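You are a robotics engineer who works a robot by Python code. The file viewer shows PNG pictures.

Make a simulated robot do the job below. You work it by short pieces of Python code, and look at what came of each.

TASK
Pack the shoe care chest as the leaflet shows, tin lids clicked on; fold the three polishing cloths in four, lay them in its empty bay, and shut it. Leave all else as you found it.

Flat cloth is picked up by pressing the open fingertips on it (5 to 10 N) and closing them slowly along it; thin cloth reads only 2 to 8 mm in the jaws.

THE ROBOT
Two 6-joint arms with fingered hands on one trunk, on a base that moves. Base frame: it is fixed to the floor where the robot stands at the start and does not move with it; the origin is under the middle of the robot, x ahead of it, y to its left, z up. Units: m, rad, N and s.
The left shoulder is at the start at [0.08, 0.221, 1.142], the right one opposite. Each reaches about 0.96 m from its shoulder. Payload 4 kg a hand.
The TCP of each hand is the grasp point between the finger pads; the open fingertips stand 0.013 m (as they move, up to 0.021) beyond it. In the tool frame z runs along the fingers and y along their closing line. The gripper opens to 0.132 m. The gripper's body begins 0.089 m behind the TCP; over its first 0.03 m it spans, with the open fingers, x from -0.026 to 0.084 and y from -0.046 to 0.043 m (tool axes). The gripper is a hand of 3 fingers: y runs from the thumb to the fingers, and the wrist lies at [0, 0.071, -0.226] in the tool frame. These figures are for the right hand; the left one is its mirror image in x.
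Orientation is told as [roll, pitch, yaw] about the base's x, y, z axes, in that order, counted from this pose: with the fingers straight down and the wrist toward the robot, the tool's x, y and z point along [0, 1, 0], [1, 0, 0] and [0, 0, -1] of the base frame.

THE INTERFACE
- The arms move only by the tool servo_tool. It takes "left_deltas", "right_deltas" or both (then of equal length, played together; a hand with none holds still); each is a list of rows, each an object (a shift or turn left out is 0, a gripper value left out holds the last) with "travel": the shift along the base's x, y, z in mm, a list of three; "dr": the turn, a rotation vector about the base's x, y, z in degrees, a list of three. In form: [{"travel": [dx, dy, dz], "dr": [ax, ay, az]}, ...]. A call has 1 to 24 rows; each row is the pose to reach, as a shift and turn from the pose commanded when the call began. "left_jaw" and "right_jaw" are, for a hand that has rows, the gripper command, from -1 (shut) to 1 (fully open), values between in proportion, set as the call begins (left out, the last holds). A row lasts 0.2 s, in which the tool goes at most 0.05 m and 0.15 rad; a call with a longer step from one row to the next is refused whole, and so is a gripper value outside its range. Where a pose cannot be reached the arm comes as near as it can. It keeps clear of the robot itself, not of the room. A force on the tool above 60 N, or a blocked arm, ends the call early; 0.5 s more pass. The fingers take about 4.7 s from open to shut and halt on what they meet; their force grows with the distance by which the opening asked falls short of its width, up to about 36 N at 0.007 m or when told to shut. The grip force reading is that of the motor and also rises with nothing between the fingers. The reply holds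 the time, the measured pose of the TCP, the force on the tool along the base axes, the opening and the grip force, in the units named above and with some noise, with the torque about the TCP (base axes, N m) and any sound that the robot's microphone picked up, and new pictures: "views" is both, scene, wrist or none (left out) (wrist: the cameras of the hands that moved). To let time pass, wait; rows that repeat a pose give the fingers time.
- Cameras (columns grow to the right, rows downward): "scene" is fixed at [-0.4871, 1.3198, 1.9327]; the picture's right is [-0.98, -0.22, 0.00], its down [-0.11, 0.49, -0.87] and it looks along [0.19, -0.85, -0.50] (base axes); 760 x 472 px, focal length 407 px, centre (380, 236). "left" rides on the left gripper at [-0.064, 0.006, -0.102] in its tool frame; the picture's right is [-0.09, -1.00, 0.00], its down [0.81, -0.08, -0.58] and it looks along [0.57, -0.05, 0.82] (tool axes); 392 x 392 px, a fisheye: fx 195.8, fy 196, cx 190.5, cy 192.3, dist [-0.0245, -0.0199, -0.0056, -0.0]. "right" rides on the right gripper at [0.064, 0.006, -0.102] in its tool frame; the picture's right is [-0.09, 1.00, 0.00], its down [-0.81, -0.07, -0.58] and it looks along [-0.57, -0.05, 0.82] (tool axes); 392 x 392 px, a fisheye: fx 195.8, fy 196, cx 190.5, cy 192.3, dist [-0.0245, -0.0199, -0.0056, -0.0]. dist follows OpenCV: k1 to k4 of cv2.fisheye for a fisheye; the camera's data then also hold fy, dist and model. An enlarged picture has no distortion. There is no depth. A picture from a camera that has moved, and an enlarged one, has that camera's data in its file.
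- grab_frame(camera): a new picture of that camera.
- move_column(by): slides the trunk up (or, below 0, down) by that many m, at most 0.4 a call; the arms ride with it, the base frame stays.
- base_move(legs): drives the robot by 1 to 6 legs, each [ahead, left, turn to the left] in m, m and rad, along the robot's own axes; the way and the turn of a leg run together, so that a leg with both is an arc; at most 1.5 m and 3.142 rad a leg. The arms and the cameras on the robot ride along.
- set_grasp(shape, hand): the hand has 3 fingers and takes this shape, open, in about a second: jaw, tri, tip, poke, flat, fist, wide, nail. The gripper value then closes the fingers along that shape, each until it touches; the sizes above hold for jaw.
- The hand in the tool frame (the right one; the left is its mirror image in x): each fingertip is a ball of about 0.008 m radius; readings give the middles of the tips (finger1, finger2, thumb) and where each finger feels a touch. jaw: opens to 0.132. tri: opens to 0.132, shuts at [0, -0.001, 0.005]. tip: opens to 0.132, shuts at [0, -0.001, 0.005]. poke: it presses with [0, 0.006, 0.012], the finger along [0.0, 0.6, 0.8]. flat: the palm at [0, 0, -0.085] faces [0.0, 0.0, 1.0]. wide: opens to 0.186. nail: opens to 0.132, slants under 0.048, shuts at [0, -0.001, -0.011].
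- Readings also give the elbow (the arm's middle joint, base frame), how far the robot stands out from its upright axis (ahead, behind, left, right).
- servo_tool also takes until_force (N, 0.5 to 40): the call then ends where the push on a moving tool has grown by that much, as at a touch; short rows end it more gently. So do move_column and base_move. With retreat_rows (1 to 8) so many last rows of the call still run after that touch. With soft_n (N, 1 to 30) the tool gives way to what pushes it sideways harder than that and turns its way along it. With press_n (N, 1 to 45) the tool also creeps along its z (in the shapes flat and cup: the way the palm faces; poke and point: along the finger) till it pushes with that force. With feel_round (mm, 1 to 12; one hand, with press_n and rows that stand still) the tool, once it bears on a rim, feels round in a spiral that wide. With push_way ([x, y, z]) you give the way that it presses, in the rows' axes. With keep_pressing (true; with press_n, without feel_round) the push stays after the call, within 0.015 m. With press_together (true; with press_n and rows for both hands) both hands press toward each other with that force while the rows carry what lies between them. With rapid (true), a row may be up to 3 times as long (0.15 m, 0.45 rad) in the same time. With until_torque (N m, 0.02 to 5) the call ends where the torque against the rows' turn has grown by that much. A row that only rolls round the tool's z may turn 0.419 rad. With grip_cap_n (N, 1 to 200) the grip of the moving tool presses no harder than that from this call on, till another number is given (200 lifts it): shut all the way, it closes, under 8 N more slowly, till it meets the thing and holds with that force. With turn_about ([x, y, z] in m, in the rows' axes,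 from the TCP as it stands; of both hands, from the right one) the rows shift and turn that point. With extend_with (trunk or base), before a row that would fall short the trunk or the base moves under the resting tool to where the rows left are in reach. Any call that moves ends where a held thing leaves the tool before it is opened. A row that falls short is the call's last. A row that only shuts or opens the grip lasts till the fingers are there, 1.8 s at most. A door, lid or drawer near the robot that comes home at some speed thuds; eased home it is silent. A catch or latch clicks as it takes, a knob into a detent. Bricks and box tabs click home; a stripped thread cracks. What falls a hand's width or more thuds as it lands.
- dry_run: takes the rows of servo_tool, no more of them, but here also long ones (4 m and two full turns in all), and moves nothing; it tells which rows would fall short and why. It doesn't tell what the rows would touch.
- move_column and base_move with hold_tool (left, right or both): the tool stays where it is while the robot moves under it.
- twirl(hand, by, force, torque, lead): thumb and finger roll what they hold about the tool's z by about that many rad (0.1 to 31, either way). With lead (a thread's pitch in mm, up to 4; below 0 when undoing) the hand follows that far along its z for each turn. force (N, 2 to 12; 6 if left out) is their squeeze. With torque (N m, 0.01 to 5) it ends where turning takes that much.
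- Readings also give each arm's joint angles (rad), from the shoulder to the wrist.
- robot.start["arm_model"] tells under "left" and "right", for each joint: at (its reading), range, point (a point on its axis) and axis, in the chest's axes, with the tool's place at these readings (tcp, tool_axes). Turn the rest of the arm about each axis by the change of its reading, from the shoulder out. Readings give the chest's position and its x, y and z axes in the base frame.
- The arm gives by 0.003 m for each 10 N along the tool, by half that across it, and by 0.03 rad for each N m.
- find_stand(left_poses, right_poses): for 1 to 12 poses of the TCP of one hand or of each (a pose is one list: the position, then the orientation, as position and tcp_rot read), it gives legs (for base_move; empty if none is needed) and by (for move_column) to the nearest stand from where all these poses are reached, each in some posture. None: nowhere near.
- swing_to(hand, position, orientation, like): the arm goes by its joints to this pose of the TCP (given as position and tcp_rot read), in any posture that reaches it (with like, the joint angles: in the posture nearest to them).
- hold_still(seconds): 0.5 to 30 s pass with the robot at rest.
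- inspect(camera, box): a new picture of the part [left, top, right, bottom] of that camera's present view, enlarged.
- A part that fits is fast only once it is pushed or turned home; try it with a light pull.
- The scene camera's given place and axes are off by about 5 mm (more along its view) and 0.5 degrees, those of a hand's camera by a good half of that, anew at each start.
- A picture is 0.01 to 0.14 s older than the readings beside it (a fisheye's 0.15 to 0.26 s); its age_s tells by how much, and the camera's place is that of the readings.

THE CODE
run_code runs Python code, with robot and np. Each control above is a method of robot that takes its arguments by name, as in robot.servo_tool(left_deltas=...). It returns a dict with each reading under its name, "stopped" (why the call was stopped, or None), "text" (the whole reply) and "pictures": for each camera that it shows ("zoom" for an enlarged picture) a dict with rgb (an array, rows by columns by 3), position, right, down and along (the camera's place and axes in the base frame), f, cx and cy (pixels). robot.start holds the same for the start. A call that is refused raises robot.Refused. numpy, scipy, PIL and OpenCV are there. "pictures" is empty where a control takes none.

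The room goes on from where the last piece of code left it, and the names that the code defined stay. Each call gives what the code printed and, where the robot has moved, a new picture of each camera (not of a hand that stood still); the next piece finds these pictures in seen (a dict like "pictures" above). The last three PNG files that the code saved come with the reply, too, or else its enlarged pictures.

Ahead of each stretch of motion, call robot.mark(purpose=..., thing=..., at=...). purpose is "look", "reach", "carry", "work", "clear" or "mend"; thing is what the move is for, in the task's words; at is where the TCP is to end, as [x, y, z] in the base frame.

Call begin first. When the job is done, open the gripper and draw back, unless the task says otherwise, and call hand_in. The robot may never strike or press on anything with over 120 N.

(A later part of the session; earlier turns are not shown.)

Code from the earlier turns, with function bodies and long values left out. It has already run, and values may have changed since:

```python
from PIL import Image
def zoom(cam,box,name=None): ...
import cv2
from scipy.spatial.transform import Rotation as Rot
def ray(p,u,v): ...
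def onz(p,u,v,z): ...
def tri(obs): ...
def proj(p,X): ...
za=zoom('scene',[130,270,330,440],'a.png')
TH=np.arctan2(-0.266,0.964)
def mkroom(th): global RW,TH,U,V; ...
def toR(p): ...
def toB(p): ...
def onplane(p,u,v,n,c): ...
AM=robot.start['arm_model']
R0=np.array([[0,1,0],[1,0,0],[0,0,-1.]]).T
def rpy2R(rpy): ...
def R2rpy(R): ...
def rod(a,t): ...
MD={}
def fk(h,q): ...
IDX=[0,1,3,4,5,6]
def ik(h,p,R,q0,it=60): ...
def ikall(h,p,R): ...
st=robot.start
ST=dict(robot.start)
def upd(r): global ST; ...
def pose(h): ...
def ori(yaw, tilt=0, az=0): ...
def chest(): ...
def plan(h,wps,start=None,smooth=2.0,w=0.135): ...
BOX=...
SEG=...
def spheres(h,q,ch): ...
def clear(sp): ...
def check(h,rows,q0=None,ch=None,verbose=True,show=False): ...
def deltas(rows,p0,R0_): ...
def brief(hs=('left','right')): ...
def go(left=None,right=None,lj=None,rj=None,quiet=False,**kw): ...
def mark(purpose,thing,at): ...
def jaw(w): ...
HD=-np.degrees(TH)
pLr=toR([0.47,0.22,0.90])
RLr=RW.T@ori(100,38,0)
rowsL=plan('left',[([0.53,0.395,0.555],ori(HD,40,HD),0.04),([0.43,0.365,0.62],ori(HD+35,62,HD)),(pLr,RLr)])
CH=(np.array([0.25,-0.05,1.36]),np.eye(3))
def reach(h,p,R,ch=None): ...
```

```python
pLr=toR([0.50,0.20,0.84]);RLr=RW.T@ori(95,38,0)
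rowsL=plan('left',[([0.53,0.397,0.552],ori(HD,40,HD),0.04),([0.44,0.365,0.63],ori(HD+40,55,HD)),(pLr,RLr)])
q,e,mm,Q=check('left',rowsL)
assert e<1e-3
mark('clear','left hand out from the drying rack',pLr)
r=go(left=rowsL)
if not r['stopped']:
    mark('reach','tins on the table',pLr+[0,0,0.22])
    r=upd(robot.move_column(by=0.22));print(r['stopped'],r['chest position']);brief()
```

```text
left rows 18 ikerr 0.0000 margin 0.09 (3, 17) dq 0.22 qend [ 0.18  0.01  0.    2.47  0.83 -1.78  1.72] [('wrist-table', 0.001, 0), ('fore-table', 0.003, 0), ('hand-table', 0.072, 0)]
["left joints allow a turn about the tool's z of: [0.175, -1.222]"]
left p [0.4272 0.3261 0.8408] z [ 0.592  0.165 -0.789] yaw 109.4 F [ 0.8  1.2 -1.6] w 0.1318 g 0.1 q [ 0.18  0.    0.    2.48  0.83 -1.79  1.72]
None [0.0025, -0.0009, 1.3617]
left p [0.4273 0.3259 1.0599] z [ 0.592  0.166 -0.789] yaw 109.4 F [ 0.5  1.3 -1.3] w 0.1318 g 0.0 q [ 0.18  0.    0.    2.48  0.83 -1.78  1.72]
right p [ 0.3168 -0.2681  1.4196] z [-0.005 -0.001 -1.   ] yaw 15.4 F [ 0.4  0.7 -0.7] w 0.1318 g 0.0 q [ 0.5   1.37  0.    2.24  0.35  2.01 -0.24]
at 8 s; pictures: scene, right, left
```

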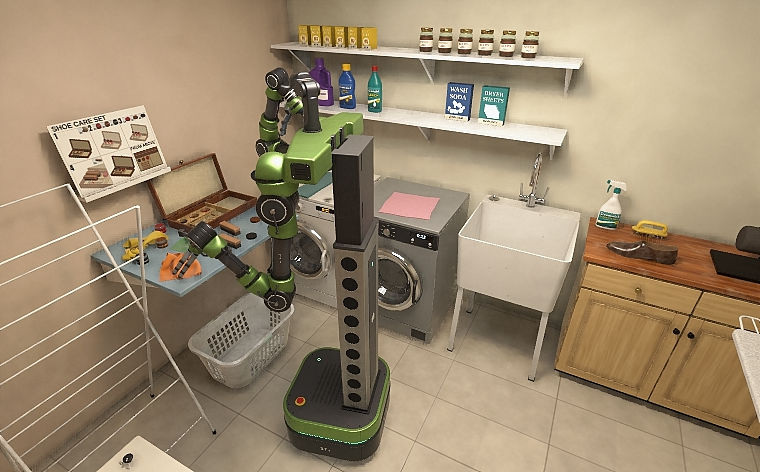

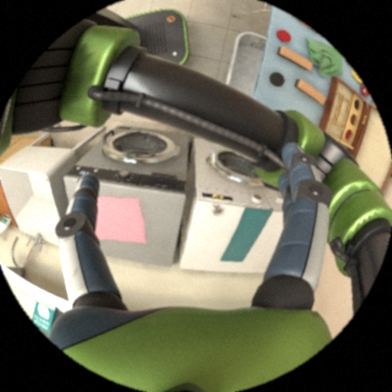

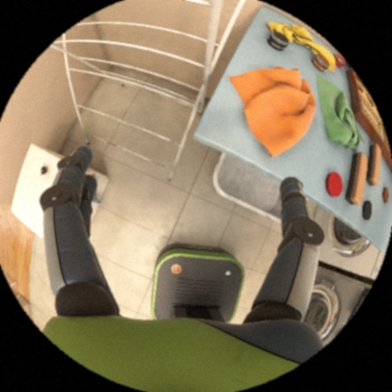

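```python
PL0=seen['left']; PL0z=zoom('left',[190,0,392,240])
pRr=toR([0.53,-0.24,1.10]);RRr=RW.T@ori(-100,40,0)
so=reach('right',pRr,RRr,chest())
q0=np.array(ST['right_joint angles']);q1=so[0];c,C=chest()
for t in np.linspace(0,1,9):
    q=q0+(q1-q0)*t;p,R,P,A=fk('right',q);print(round(t,2),c+C@p,min(clear(spheres('right',q,chest())).values()))
mark('reach','tin lids on the table',pRr)
try:
    r=upd(robot.swing_to(hand='right',position=list(map(float,toB(pRr))),orientation=list(map(float,R2rpy(RW@RRr))),like=list(map(float,q1))))
    print(r['stopped'],r['time']);brief()
except robot.Refused as e: print('refused',e)
```

```text
right [ 0.575 -0.09   1.1  ] [ 0.29  0.15  0.    2.42  0.92 -1.81  1.79] [('fore-table', 0.266), ('upper-table', 0.267), ('hand-table', 0.273)]
0.0 [ 0.3133 -0.2682  1.4205] 0.3835222566975365
0.12 [ 0.2374 -0.306   1.4573] 0.3280826279420206
0.25 [ 0.2251 -0.3409  1.5455] 0.2767461167348716
0.38 [ 0.2981 -0.3552  1.6349] 0.23302572442877806
0.5 [ 0.4377 -0.3331  1.6681] 0.20191429720352944
0.62 [ 0.5882 -0.2727  1.6087] 0.1889835330421682
0.75 [ 0.683  -0.1909  1.4614] 0.1973376776374977
0.88 [ 0.678  -0.1194  1.2709] 0.2250280846098257
1.0 [ 0.5747 -0.0904  1.1   ] 0.26553369505942065
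refused it found no way there; nothing moved
at 8 s; pictures: scene, 020_zoom.png
```

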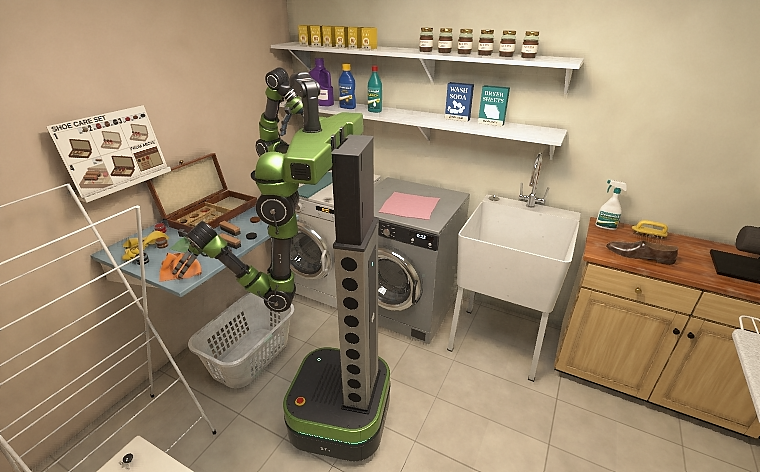

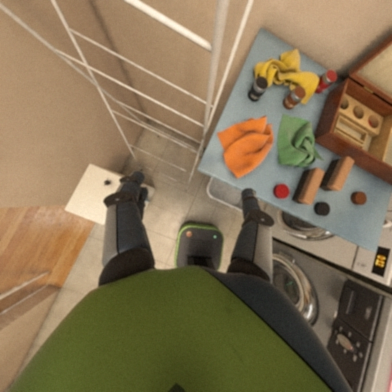

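```python
def dev(qa,qb):
    pa=fk('right',qa)[0];pb=fk('right',qb)[0];m=0
    for t in np.linspace(0,1,11):
        p=fk('right',qa+(qb-qa)*t)[0];s=np.clip((p-pa)@(pb-pa)/((pb-pa)@(pb-pa)),0,1);m=max(m,np.linalg.norm(pa+s*(pb-pa)-p))
    return m
best=[]
for q2 in (0.0,0.15,0.3,0.5,0.7):
  for q6 in (0.4,-0.3,-0.5):
    for q7 in (0.3,0.8):
        qm=np.array([0.38,q2,0,2.3,0.65,q6,q7]);best.append((max(dev(q0,qm),dev(qm,q1)),qm,c+C@fk('right',qm)[0]))
best.sort(key=lambda t:t[0])
for b in best[:8]:print(round(b[0],3),b[1],b[2])
```

```text
0.145 [0.38 0.   0.   2.3  0.65 0.4  0.8 ] [ 0.5173 -0.374   1.3601]
0.155 [ 0.38  0.    0.    2.3   0.65 -0.3   0.3 ] [ 0.6223 -0.2789  1.3419]
0.156 [0.38 0.15 0.   2.3  0.65 0.4  0.8 ] [ 0.5131 -0.3736  1.4199]
0.157 [0.38 0.   0.   2.3  0.65 0.4  0.3 ] [ 0.4856 -0.353   1.3841]
0.161 [ 0.38  0.15  0.    2.3   0.65 -0.3   0.3 ] [ 0.6197 -0.2787  1.416 ]
0.168 [0.38 0.3  0.   2.3  0.65 0.4  0.8 ] [ 0.5    -0.3722  1.4785]
0.168 [0.38 0.15 0.   2.3  0.65 0.4  0.3 ] [ 0.4782 -0.3522  1.4386]
0.169 [ 0.38  0.    0.    2.3   0.65 -0.3   0.8 ] [ 0.6425 -0.2982  1.3066]
at 8 s; pictures: none, as the robot has not moved
```

```python
qm=np.array([0.38,0,0,2.3,0.65,-0.3,0.3]);p,R,_,_=fk('right',qm)
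def swing(h,p,R,like):
    r=upd(robot.swing_to(hand=h,position=list(map(float,toB(p))),orientation=list(map(float,R2rpy(RW@R))),like=list(map(float,like))))
    print(r['stopped'],r['time']);brief([h]);return r
mark('reach','tin lids on the table',pRr)
try:
    swing('right',c+C@p,C@R,qm)
    swing('right',pRr,RRr,q1)
except robot.Refused as e: print('refused',e)
```

```text
refused it found no way there; nothing moved
at 8 s; pictures: scene
```

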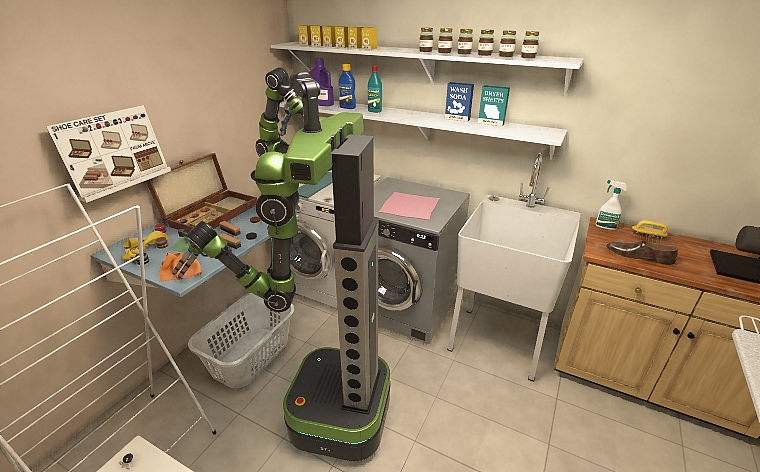

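```python
def jrows(h,qs,ch=None,vmax=0.045,wmax=0.135):
    c,C=ch or chest();D=[]
    for a,b in zip(qs[:-1],qs[1:]):
        for t in np.linspace(0,1,101)[:-1]:D.append(a+(b-a)*t)
    D.append(qs[-1]);D=np.array(D);m=41
    Dp=np.r_[np.repeat(D[:1],m-1,0),D,np.repeat(D[-1:],m-1,0)]
    D=np.stack([np.convolve(Dp[:,j],np.ones(m)/m,'valid') for j in range(7)],1)
    F=[fk(h,q)[:2] for q in D];s=[0]
    for a,b in zip(F[:-1],F[1:]):s.append(s[-1]+max(np.linalg.norm(a[0]-b[0])/vmax,np.linalg.norm(Rot.from_matrix(a[1]@b[1].T).as_rotvec())/wmax))
    N=int(np.ceil(s[-1]))+1;out=[];Q=[]
    for i in range(1,N+1):
        si=s[-1]*np.interp(i,[0,1,N-1,N],[0,0.5,N-1.5,N-1])/(N-1)
        q=np.array([np.interp(si,s,D[:,j]) for j in range(7)]);p,R,_,_=fk(h,q);out.append((c+C@p,C@R));Q.append(q)
    return out,Q
for t in np.linspace(0,1,9):
    q=q0+(qm-q0)*t;print(round(t,2),c+C@fk('right',q)[0])
rowsR,Q=jrows('right',[q0,np.array([0.42,0.65,0,2.2,0.4,0.6,0.0]),np.array([0.35,0.3,0,2.3,0.55,-0.6,0.6]),q1])
print(len(rowsR))
for x,q in zip(rowsR,Q):print(x[0],q.round(2))
print(robot.dry_run(right_deltas=deltas(rowsR[:24],*pose('right')))['text'])
print(robot.dry_run(right_deltas=deltas(rowsR[1::2][:24],*pose('right')))['text'])
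```

```text
0.0 [ 0.3133 -0.2682  1.4205]
0.12 [ 0.2664 -0.2833  1.4243]
0.25 [ 0.243  -0.3005  1.4554]
0.38 [ 0.254  -0.3179  1.4983]
0.5 [ 0.3018 -0.3317  1.5343]
0.62 [ 0.3797 -0.3379  1.5454]
0.75 [ 0.4725 -0.3323  1.5188]
0.88 [ 0.5603 -0.3127  1.4494]
1.0 [ 0.6223 -0.2789  1.3419]
43
[ 0.3051 -0.2694  1.4199] [ 0.49  1.35  0.    2.24  0.35  1.96 -0.23]
[ 0.2897 -0.2719  1.4213] [ 0.49  1.3   0.    2.24  0.35  1.88 -0.22]
[ 0.2758 -0.2744  1.4258] [ 0.48  1.25  0.    2.24  0.36  1.79 -0.2 ]
[ 0.2639 -0.277   1.4331] [ 0.48  1.21  0.    2.23  0.36  1.7  -0.19]
[ 0.2544 -0.2798  1.4428] [ 0.47  1.16  0.    2.23  0.36  1.61 -0.17]
[ 0.2476 -0.2826  1.4547] [ 0.47  1.12  0.    2.23  0.37  1.52 -0.16]
[ 0.244  -0.2855  1.4682] [ 0.46  1.07  0.    2.23  0.37  1.43 -0.14]
[ 0.2436 -0.2885  1.4829] [ 0.46  1.03  0.    2.22  0.37  1.34 -0.13]
[ 0.2468 -0.2915  1.4982] [ 0.46  0.98  0.    2.22  0.38  1.25 -0.11]
[ 0.2535 -0.2944  1.5136] [ 0.45  0.94  0.    2.22  0.38  1.16 -0.1 ]
[ 0.2637 -0.2972  1.5285] [ 0.45  0.89  0.    2.21  0.38  1.08 -0.08]
[ 0.2775 -0.2998  1.5424] [ 0.44  0.85  0.    2.21  0.39  0.99 -0.07]
[ 0.2946 -0.3021  1.5548] [ 0.44  0.8   0.    2.21  0.39  0.9  -0.05]
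[ 0.3146 -0.3041  1.5654] [ 0.43  0.76  0.    2.21  0.39  0.81 -0.03]
[ 0.3369 -0.3062  1.5742] [ 0.43  0.72  0.    2.21  0.4   0.72 -0.01]
[ 0.3611 -0.308   1.581 ] [0.42 0.68 0.   2.21 0.4  0.63 0.01]
[ 0.3866 -0.3096  1.5857] [0.42 0.64 0.   2.21 0.41 0.53 0.05]
[ 0.4127 -0.3106  1.5883] [0.41 0.6  0.   2.21 0.42 0.43 0.09]
[ 0.4388 -0.311   1.5892] [0.4  0.57 0.   2.22 0.43 0.34 0.13]
[ 0.4653 -0.3102  1.5875] [0.4  0.54 0.   2.23 0.45 0.24 0.18]
[ 0.4923 -0.308   1.5826] [0.39 0.52 0.   2.24 0.46 0.14 0.23]
[ 0.5196 -0.3044  1.5744] [0.39 0.49 0.   2.25 0.47 0.04 0.28]
[ 0.5465 -0.2994  1.5629] [ 0.38  0.46  0.    2.25  0.48 -0.05  0.33]
[ 0.5726 -0.2929  1.5481] [ 0.38  0.43  0.    2.26  0.49 -0.15  0.37]
[ 0.5975 -0.2851  1.53  ] [ 0.37  0.4   0.    2.27  0.51 -0.25  0.42]
[ 0.6207 -0.2761  1.5087] [ 0.36  0.37  0.    2.28  0.52 -0.34  0.47]
[ 0.6415 -0.2662  1.4853] [ 0.36  0.35  0.    2.29  0.53 -0.44  0.52]
[ 0.6595 -0.2558  1.461 ] [ 0.35  0.32  0.    2.3   0.55 -0.53  0.58]
[ 0.6745 -0.2448  1.4364] [ 0.35  0.31  0.    2.3   0.57 -0.62  0.65]
[ 0.6865 -0.2332  1.4117] [ 0.34  0.29  0.    2.31  0.59 -0.71  0.72]
[ 0.6956 -0.221   1.3872] [ 0.34  0.28  0.    2.32  0.61 -0.8   0.8 ]
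[ 0.7018 -0.2082  1.3631] [ 0.34  0.27  0.    2.33  0.64 -0.88  0.88]
[ 0.7052 -0.1947  1.3381] [ 0.33  0.25  0.    2.34  0.66 -0.96  0.96]
[ 0.7054 -0.1806  1.3123] [ 0.33  0.24  0.    2.35  0.69 -1.05  1.04]
[ 0.7024 -0.1664  1.2859] [ 0.32  0.23  0.    2.35  0.71 -1.13  1.13]
[ 0.6961 -0.1523  1.2592] [ 0.32  0.22  0.    2.36  0.74 -1.22  1.21]
[ 0.6863 -0.1387  1.2325] [ 0.32  0.21  0.    2.37  0.77 -1.31  1.3 ]
[ 0.673  -0.1261  1.2061] [ 0.31  0.2   0.    2.38  0.79 -1.4   1.38]
[ 0.6564 -0.1147  1.1803] [ 0.31  0.19  0.    2.39  0.82 -1.48  1.47]
[ 0.6366 -0.105   1.1555] [ 0.3   0.18  0.    2.4   0.85 -1.58  1.56]
[ 0.6138 -0.0973  1.132 ] [ 0.3   0.17  0.    2.41  0.87 -1.67  1.65]
[ 0.5884 -0.092   1.1102] [ 0.29  0.16  0.    2.42  0.9  -1.76  1.74]
[ 0.5747 -0.0904  1.1   ] [ 0.29  0.15  0.    2.42  0.92 -1.81  1.79]
every row is in reach
right fingertips at the last pose, as now bent (base frame): [[0.4, -0.448, 1.541], [0.409, -0.469, 1.532], [0.542, -0.412, 1.571]]
right hand would fall short: row 12, 13, 14, 15, 16, 17, 18, 19, 20, 21 (row 12: the arm can't take that pose from this posture; short by 0.049 m and 0.244 rad; another posture of the arm reaches the last pose; with extend_with the robot looks for a place from which the rows are in reach)
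right fingertips at the last pose, as now bent (base frame): [[0.543, -0.319, 1.108], [0.526, -0.315, 1.092], [0.554, -0.17, 1.117]]
at 8 s; pictures: scene
```

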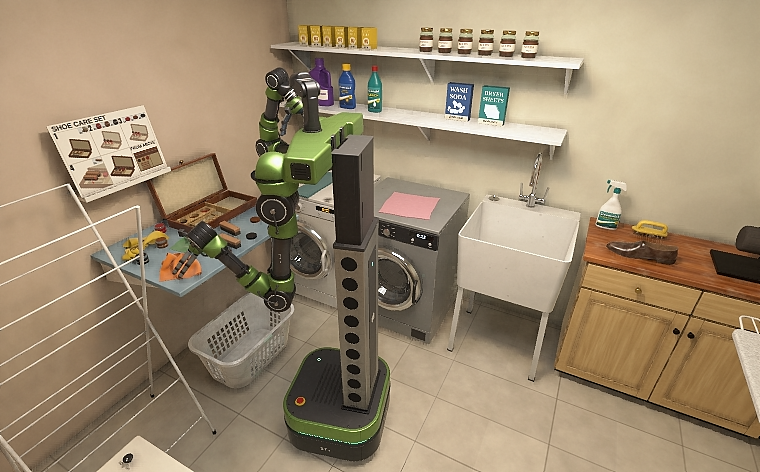

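```python
qm=np.array([0.38,0.05,0,2.25,0.6,0.45,0.8])
print(dev(qm,q1))
rowsR,Q=jrows('right',[q0,np.array([0.45,0.9,0,2.15,0.45,1.35,0.1]),qm])
print(len(rowsR),rowsR[-1][0])
t=robot.dry_run(right_deltas=deltas(rowsR[:24],*pose('right')))['text'];print(t)
check('right',rowsR)
if t.startswith('every'):
    mark('reach','tin lids on the table',pRr)
    r=go(right=rowsR)
    try: swing('right',pRr,RRr,q1)
    except robot.Refused as e: print('refused',e)
```

```text
0.1512645461358378
23 [ 0.521  -0.3754  1.368 ]
every row is in reach
right fingertips at the last pose, as now bent (base frame): [[0.341, -0.522, 1.33], [0.358, -0.534, 1.319], [0.451, -0.477, 1.421]]
right rows 23 ikerr 0.0000 margin 0.03 (5, 0) dq 0.07 qend [0.38 0.05 0.   2.25 0.6  0.45 0.8 ] [('upper-table', 0.19, 13), ('fore-table', 0.226, 16), ('wrist-table', 0.252, 22)]
["right joints allow a turn about the tool's z of: [2.793, 0.0]"]
right p [ 0.519  -0.3749  1.3695] z [ 0.047 -0.81   0.585] yaw -138.5 F [-1.5  5.2  0.6] w 0.1318 g 0.0 q [0.38 0.04 0.   2.27 0.63 0.44 0.77]
None 17.1
right p [ 0.574  -0.0903  1.1002] z [ 0.619  0.171 -0.767] yaw -82.4 F [-2.1 -0.6 -0.2] w 0.1318 g 0.0 q [ 0.29  0.15  0.    2.44  0.92 -1.81  1.8 ]
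at 17 s; pictures: scene, right
```

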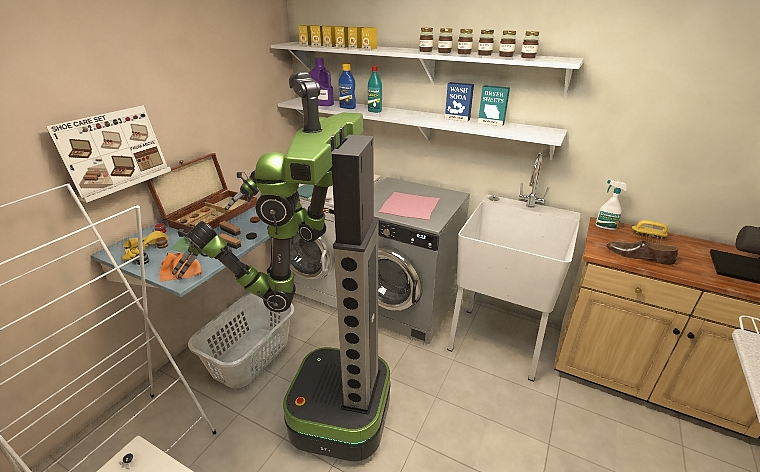

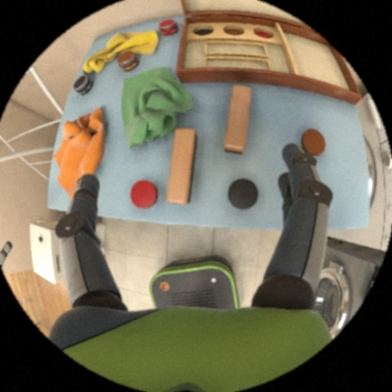

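```python
from PIL import ImageDraw
def grab(cam): return robot.grab_frame(camera=cam)['pictures'][cam]
def zat(cam,pt,half,base=None,name=None):
    base=base or grab(cam);u,v=proj(base,toB(np.array(pt,float)))[0];H,W=base['rgb'].shape[:2]
    hx=half*W/H
    u=min(max(u,hx),W-hx);v=min(max(v,half),H-half)
    return zoom(cam,[float(u-hx),float(v-half),float(u+hx),float(v+half)],name)
def tiles(cam,urng,vrng,z,half=45,base=None):
    base=base or grab(cam);H,W=base['rgb'].shape[:2]
    g=np.array([[a,b,z] for a in np.linspace(*urng,25) for b in np.linspace(*vrng,25)])
    px=proj(base,toB(g));fw=(toB(g)-base['position'])@base['along']/np.linalg.norm(toB(g)-base['position'],axis=1)
    ok=(px[:,0]>0)&(px[:,0]<W)&(px[:,1]>0)&(px[:,1]<H)&(fw>0.42);px=px[ok];out=[base]
    st=half*1.3
    for cx,cy in sorted({(int(a//st),int(b//st)) for a,b in px}):
        u=min(max((cx+.5)*st,half),W-half);v=min(max((cy+.5)*st,half),H-half)
        try: out.append(zoom(cam,[u-half,v-half,u+half,v+half]))
        except robot.Refused: pass
    return out
def ortho(ps,urng,vrng,z,res=0.001,grid=0.05,name=None,fix=None):
    us=np.arange(urng[1],urng[0],-res);vs=np.arange(vrng[1],vrng[0],-res)
    G=np.stack([np.repeat(us[:,None],len(vs),1),np.repeat(vs[None],len(us),0),np.full((len(us),len(vs)),z)],-1).reshape(-1,3);GB=toB(G)
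    img=np.zeros((len(us),len(vs),3),np.uint8);best=np.zeros((len(us),len(vs)))
    for p in ps:
        if fix:p=fix(p)
        H,W=p['rgb'].shape[:2];px=proj(p,GB).astype(np.float32).reshape(len(us),len(vs),2)
        fw=((GB-p['position'])@p['along']).reshape(len(us),len(vs))
        ok=(px[...,0]>2)&(px[...,0]<W-2)&(px[...,1]>2)&(px[...,1]<H-2)&(fw>0)
        sc=np.where(ok,(1 if 'dist' in p else 10)*p['f']*(1+1e-4*np.minimum(np.minimum(px[...,0],W-px[...,0]),np.minimum(px[...,1],H-px[...,1]))),0)
        im=cv2.remap(p['rgb'],px[...,0]-0.5,px[...,1]-0.5,cv2.INTER_LINEAR);m=sc>best;img[m]=im[m];best[m]=sc[m]
    I=Image.fromarray(img)
    if grid:
        d=ImageDraw.Draw(I,'RGBA')
        for a in np.arange(np.ceil(urng[0]/grid)*grid,urng[1],grid):y=(urng[1]-a)/res;d.line([0,y,len(vs),y],fill=(255,255,255,60));d.text((1,y-10),'%.2f'%a,fill=(0,0,160,255))
        for b in np.arange(np.ceil(vrng[0]/grid)*grid,vrng[1],grid):x=(vrng[1]-b)/res;d.line([x,0,x,len(us)],fill=(255,255,255,60));d.text((x+1,1),'%.2f'%b,fill=(0,0,160,255))
    if name:I.save(name)
    return img,I
TR1=tiles('right',(0.5,1.17),(-0.5,0.37),0.88);TL1=tiles('left',(0.5,1.17),(-0.5,0.37),0.88)
print(len(TR1),len(TL1))
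ortho(TR1,(0.48,1.2),(-0.55,0.42),0.88,name='a.png');ortho(TL1,(0.48,1.2),(-0.55,0.42),0.88,name='b.png')
zz=zoom('left',[140,120,300,280],'c.png')
```

```text
32 17
at 17 s; pictures: a.png, b.png, c.png
```

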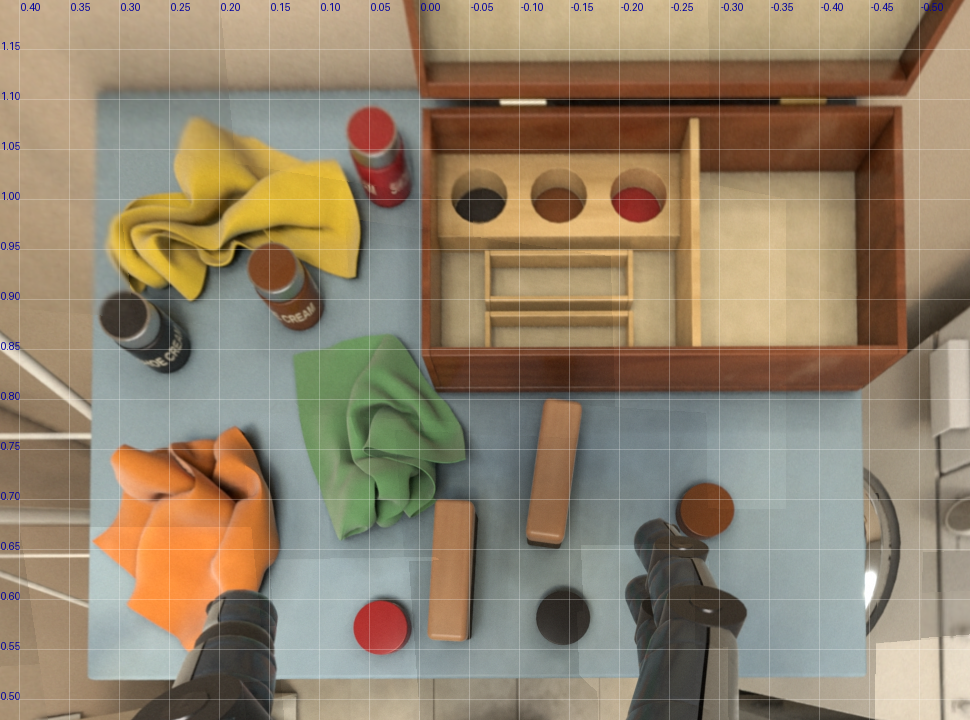

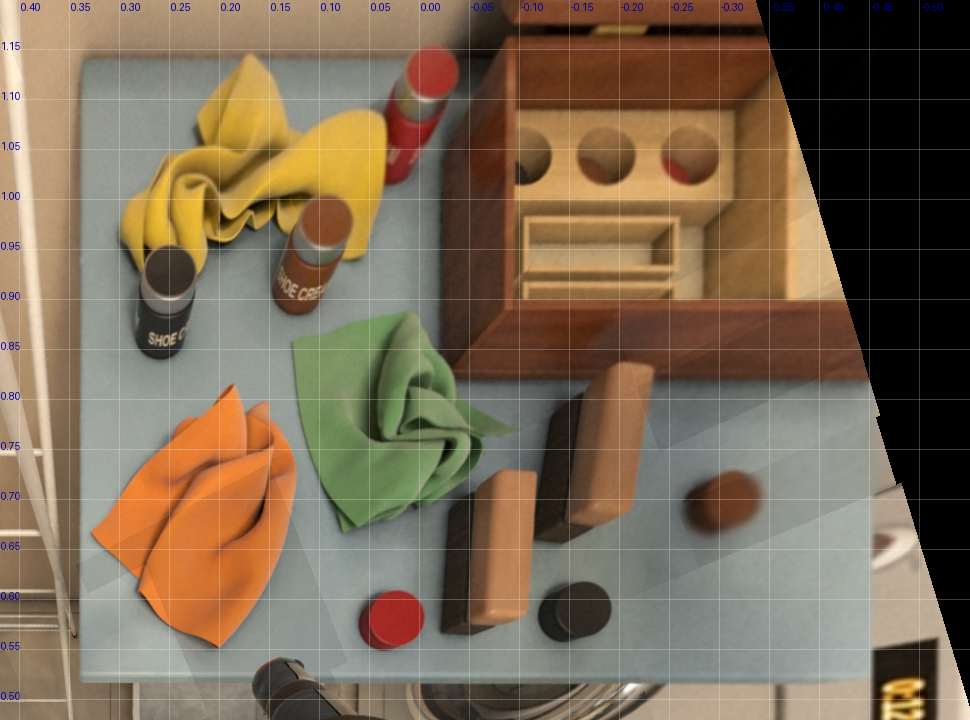

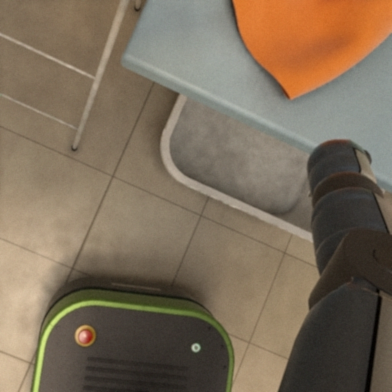

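```python
def tri2(obs,z=0.88):
    # obs: (tileset, u, v) read off ortho pictures at height z
    A=np.zeros((3,3));b=np.zeros(3);R=[]
    for ps,u,v in obs:
        o=toR(ps[0]['position']);d=np.array([u,v,z])-o;d/=np.linalg.norm(d);M=np.eye(3)-np.outer(d,d);A+=M;b+=M@o;R.append((o,M))
    x=np.linalg.solve(A,b);return x,[round(float(np.linalg.norm(M@(x-o))),4) for o,M in R]
f=lambda x,y:(1.2-y*0.001,0.42-x*0.001)
for n,a,b in [('tabBL',(97,91),(83,57)),('tabFL',(88,675),(81,676)),('tabFR',(865,675),(871,678)),('chestFLb',(440,391),(447,378)),('chestFLt',(422,356),(505,308)),('chestBLt',(422,108),(506,37)),
  ('redtin',(371,129),(433,71)),('browntin',(273,266),(325,220)),('blacktin',(124,314),(170,270)),('well2',(558,196),(606,155)),('well3',(638,195),(690,156)),('redlid',(380,627),(396,617)),('blacklid',(563,616),(583,608)),('orangec',(92,542),(91,534))]:
    print(n,tri2([(TR1,*f(*a)),(TL1,*f(*b))]))
for h in (0.25,0.28,0.32):
    print(h,[toR(onz(zz,u,v,h)) for u,v in ((165,165),(200,192),(305,238))])
for h in (0.1,0.15,0.2):
    print(h,[onz(zz,u,v,h) for u,v in ((135,283),(135,290))])
print(tri([(zz,163,150),(za,340,268)]),toR(tri([(zz,163,150),(za,340,268)])[0]))
```

```text
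tabBL (array([1.1248, 0.3351, 0.8792]), [0.0079, 0.0079])
tabFL (array([0.5251, 0.3388, 0.8752]), [0.0007, 0.0007])
tabFR (array([ 0.5232, -0.445 ,  0.8813]), [0.0021, 0.0021])
chestFLb (array([ 0.8097, -0.0196,  0.8849]), [0.0036, 0.0036])
chestFLt (array([ 0.8087, -0.0155,  0.928 ]), [0.0038, 0.0038])
chestBLt (array([ 1.0287, -0.014 ,  0.9273]), [0.0061, 0.0061])
redtin (array([1.0243, 0.0349, 0.9178]), [0.0058, 0.0058])
browntin (array([0.9029, 0.1249, 0.9151]), [0.0053, 0.0053])
blacktin (array([0.8587, 0.2598, 0.9155]), [0.0052, 0.0052])
well2 (array([ 0.9777, -0.1347,  0.9065]), [0.0053, 0.0053])
well3 (array([ 0.976 , -0.209 ,  0.9076]), [0.0046, 0.0046])
redlid (array([0.5744, 0.0357, 0.8915]), [0.002, 0.002])
blacklid (array([ 0.5837, -0.1416,  0.893 ]), [0.0006, 0.0006])
orangec (array([0.6601, 0.3281, 0.8825]), [0.0031, 0.0031])
0.25 [array([0.5585, 0.1541, 0.25  ]), array([0.5331, 0.0478, 0.25  ]), array([ 0.5355, -0.2471,  0.25  ])]
0.28 [array([0.5538, 0.1599, 0.28  ]), array([0.5293, 0.057 , 0.28  ]), array([ 0.5316, -0.2283,  0.28  ])]
0.32 [array([0.5476, 0.1676, 0.32  ]), array([0.5241, 0.0693, 0.32  ]), array([ 0.5263, -0.2033,  0.32  ])]
0.1 [array([0.257 , 0.0049, 0.1   ]), array([0.238 , 0.0022, 0.1   ])]
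0.15 [array([0.2677, 0.0145, 0.15  ]), array([0.2496, 0.0119, 0.15  ])]
0.2 [array([0.2784, 0.0241, 0.2   ]), array([0.2611, 0.0216, 0.2   ])]
(array([0.6278, 0.0477, 0.317 ]), [0.032, 0.032]) [0.5925 0.213  0.317 ]
at 17 s; pictures: none, as the robot has not moved
```

```python
d=toB([0.205,-0.04,0])[:2];th=TH
v=np.array([[np.cos(-th/2),-np.sin(-th/2)],[np.sin(-th/2),np.cos(-th/2)]])@d/np.sinc(th/2/np.pi)
print(v,th)
mark('reach','tins on the table',[0.705,0.16,1.06])
r=upd(robot.base_move(legs=[[float(v[0]),float(v[1]),float(th)]]))
print(r['stopped'],r['robot x, y, heading'],chest());brief()
TR2=tiles('right',(0.5,1.14),(-0.46,0.35),0.88);TL2=tiles('left',(0.5,1.14),(-0.46,0.35),0.88)
ortho(TR2,(0.48,1.2),(-0.55,0.42),0.88,name='a.png');ortho(TL2,(0.48,1.2),(-0.55,0.42),0.88,name='b.png');
```

```text
[ 0.1984 -0.0674] -0.26923397330680987
None [0.188, -0.0911, -0.271] (array([ 0.206 , -0.0398,  1.3614]), array([[ 1.    ,  0.0026,  0.0011],
       [-0.0026,  1.    ,  0.0001],
       [-0.0012, -0.0001,  1.    ]]))
left p [0.703  0.1601 1.0607] z [ 0.614 -0.    -0.789] yaw 93.8 F [ 0.8  0.5 -1.2] w 0.1318 g 0.0 q [ 0.18  0.    0.    2.48  0.83 -1.79  1.72]
right p [ 0.7323 -0.2807  1.1008] z [ 0.642 -0.001 -0.767] yaw -97.9 F [-1.8 -1.  -0.3] w 0.1318 g 0.0 q [ 0.29  0.15  0.    2.44  0.92 -1.81  1.8 ]
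at 20 s; pictures: scene, right, left, a.png, b.png
```

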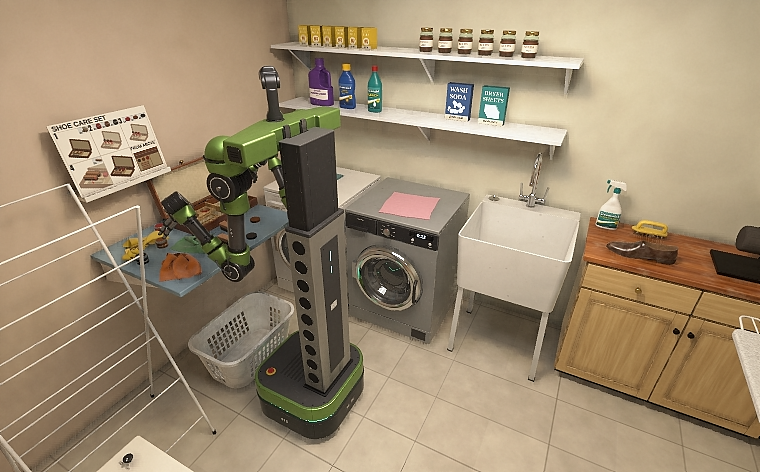

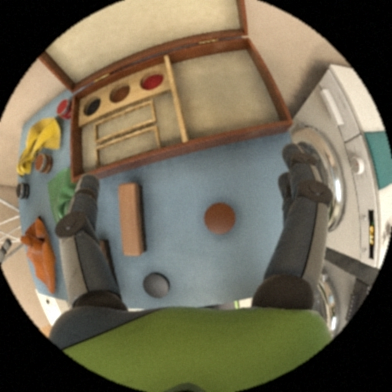

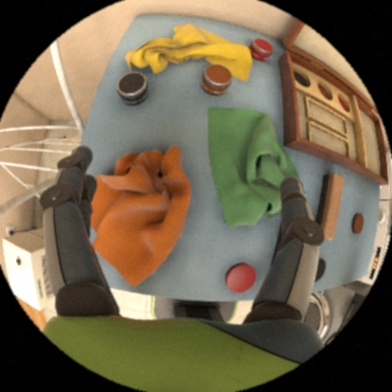

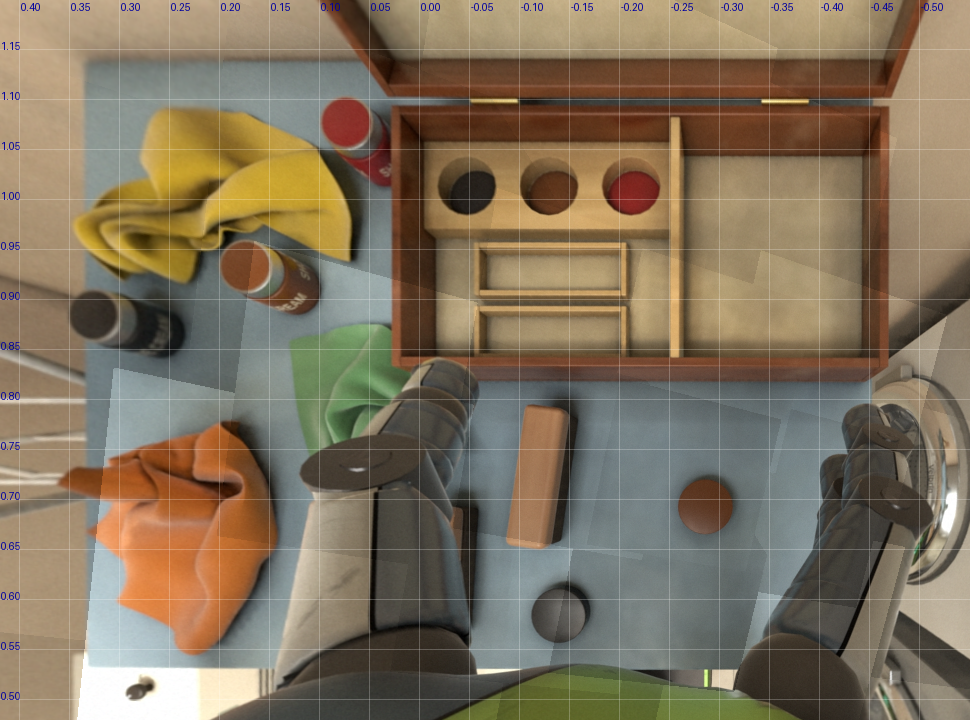

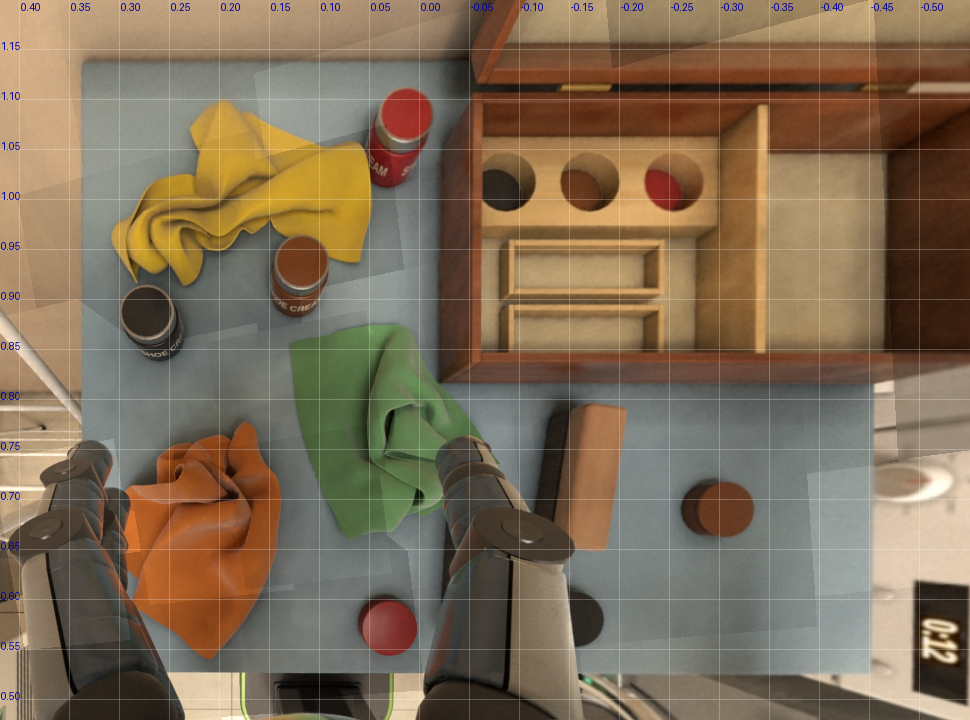

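```python
for T_ in (TR1,TL1,TR2,TL2):
    print(np.array([p['position'] for p in T_]).std(0),np.array([p['along'] for p in T_]).std(0),T_[0]['position'],T_[0]['along'])
print(ST['left_position'],ST['left_tcp_rot'],ST['right_position'],ST['right_tcp_rot'])
for h,T_ in (('left',TL2),('right',TR2)):
    p,R=pose(h);c_=T_[0];print(R.T@(toR(c_['position'])-p),R.T@toR(c_['along']),R.T@toR(c_['right']))
ortho(TR2,(0.78,1.08),(-0.30,0.06),0.907,res=0.0004,name='a.png',grid=0.02);ortho(TL2,(0.78,1.08),(-0.30,0.06),0.907,res=0.0004,name='b.png',grid=0.02);ortho(TR1,(0.78,1.08),(-0.30,0.06),0.907,res=0.0004,name='c.png',grid=0.02);
```

```text
[0. 0. 0.] [0. 0. 0.] [ 0.512  -0.2565  1.2181] [ 0.1013  0.1552 -0.9826]
[0. 0. 0.] [0. 0. 0.] [0.4874 0.2119 1.1795] [ 0.0565 -0.1009 -0.9933]
[0. 0. 0.] [0. 0. 0.] [ 0.6097 -0.4769  1.2187] [ 0.1389  0.1221 -0.9828]
[0. 0. 0.] [0. 0. 0.] [ 0.712  -0.0189  1.1799] [ 0.0275 -0.1125 -0.9933]
[0.7203, -0.0327, 1.0607] [-0.66, 0.052, 1.368] [0.6312, -0.4654, 1.1008] [0.689, 0.113, -1.978]
[-0.0647  0.0056 -0.1012] [ 0.5723 -0.0529  0.8183] [-0.092  -0.9958 -0.    ]
[ 0.0641  0.0057 -0.1017] [-0.5717 -0.0552  0.8187] [-0.0945  0.9955  0.0014]
at 20 s; pictures: a.png, b.png, c.png
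```

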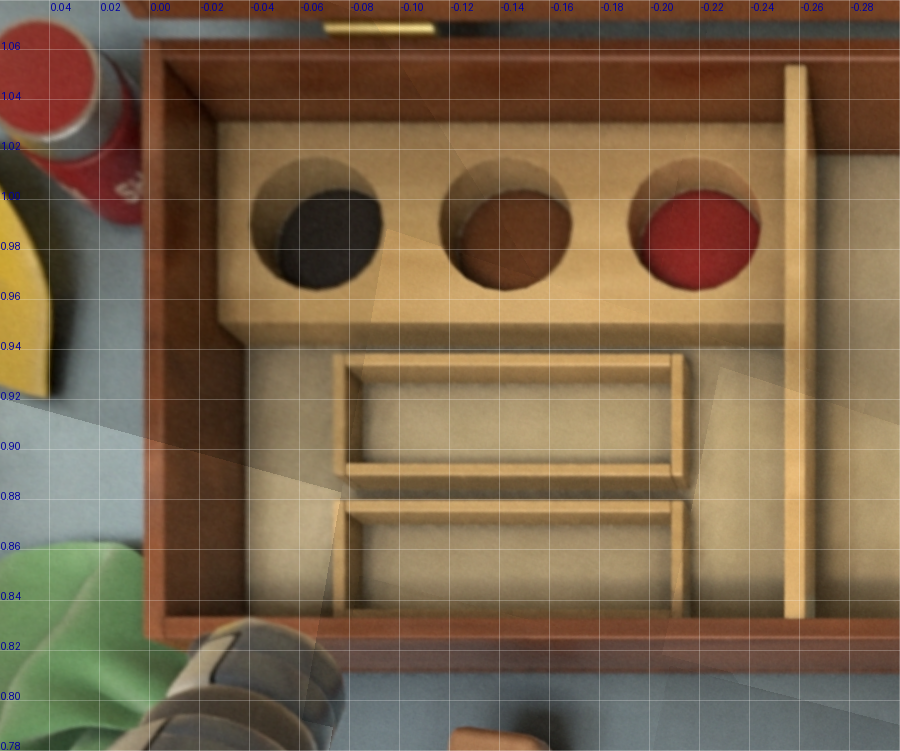

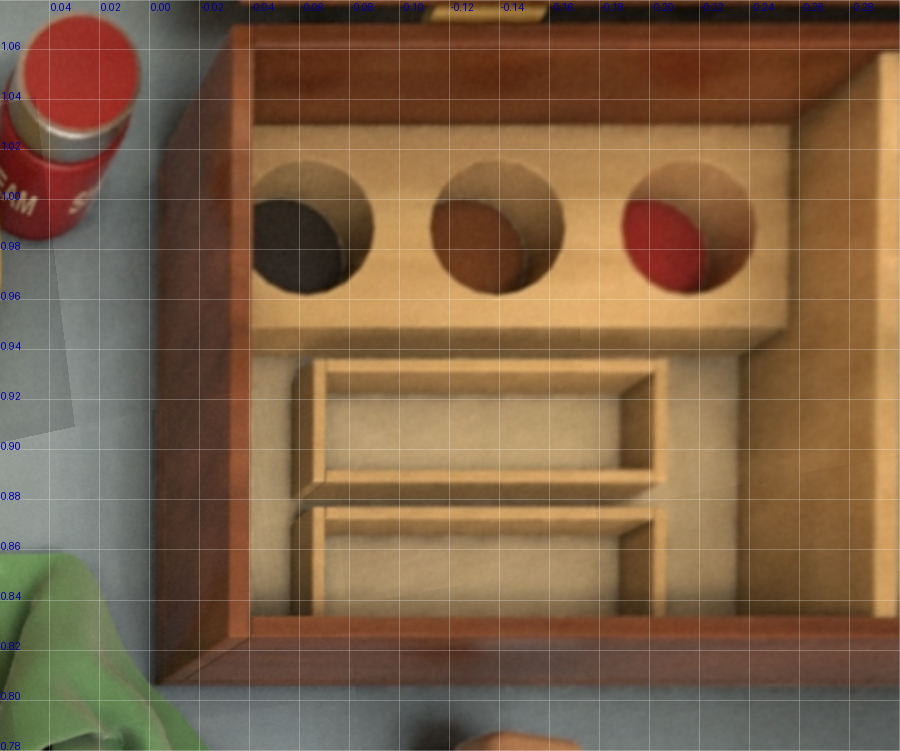

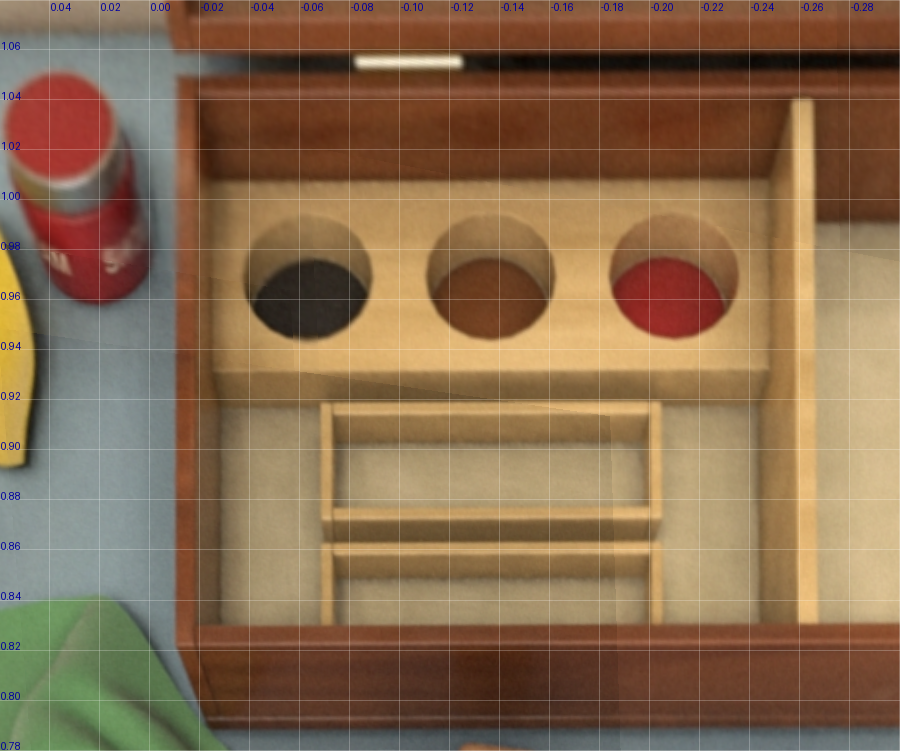

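```python
r=upd(robot.hold_still(seconds=0.5));brief()
TR3=tiles('right',(0.5,1.14),(-0.46,0.35),0.88,half=40);TL3=tiles('left',(0.5,1.14),(-0.46,0.35),0.88,half=40)
print(TR3[0]['position']-TR2[0]['position'],TR3[0]['along']-TR2[0]['along'],TL3[0]['position']-TL2[0]['position'],TL3[0]['along']-TL2[0]['along'])
for A_,B_ in ((TR2,TR3),(TL2,TL3)):
    a=ortho(A_,(0.82,1.06),(-0.30,-0.04),0.907,res=0.0004,grid=0)[0].mean(2).astype(np.float32);b=ortho(B_,(0.82,1.06),(-0.30,-0.04),0.907,res=0.0004,grid=0)[0].mean(2).astype(np.float32)
    print(cv2.phaseCorrelate(cv2.GaussianBlur(a,(0,0),2),cv2.GaussianBlur(b,(0,0),2),cv2.createHanningWindow(a.shape[::-1],cv2.CV_32F)))
ortho(TL3,(0.80,1.10),(-0.02,0.34),0.915,res=0.0004,name='a.png',grid=0.02);ortho(TR3,(0.80,1.10),(-0.02,0.34),0.915,res=0.0004,name='b.png',grid=0.02)
zs=zoom('scene',[110,205,190,275],'c.png')
```

```text
left p [0.7039 0.1598 1.0604] z [ 0.614 -0.    -0.789] yaw 93.8 F [ 0.8  0.7 -1.2] w 0.1318 g 0.1 q [ 0.18  0.01  0.    2.48  0.83 -1.79  1.72]
right p [ 0.7331 -0.281   1.1004] z [ 0.642 -0.001 -0.767] yaw -97.9 F [-2.  -0.6 -0.5] w 0.1318 g 0.0 q [ 0.29  0.15  0.    2.44  0.92 -1.81  1.8 ]
[ 0.0007 -0.0004 -0.0003] [-0.0002  0.0004  0.0001] [ 0.0008 -0.0004 -0.0003] [-0.0003  0.0007 -0.0001]
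((1.4078784089906549, -1.4367710578650303), 0.7262531670283565)
((0.2569346131193697, 0.08538010601529322), 0.5471512433449074)
at 20 s; pictures: scene, a.png, b.png, c.png
```

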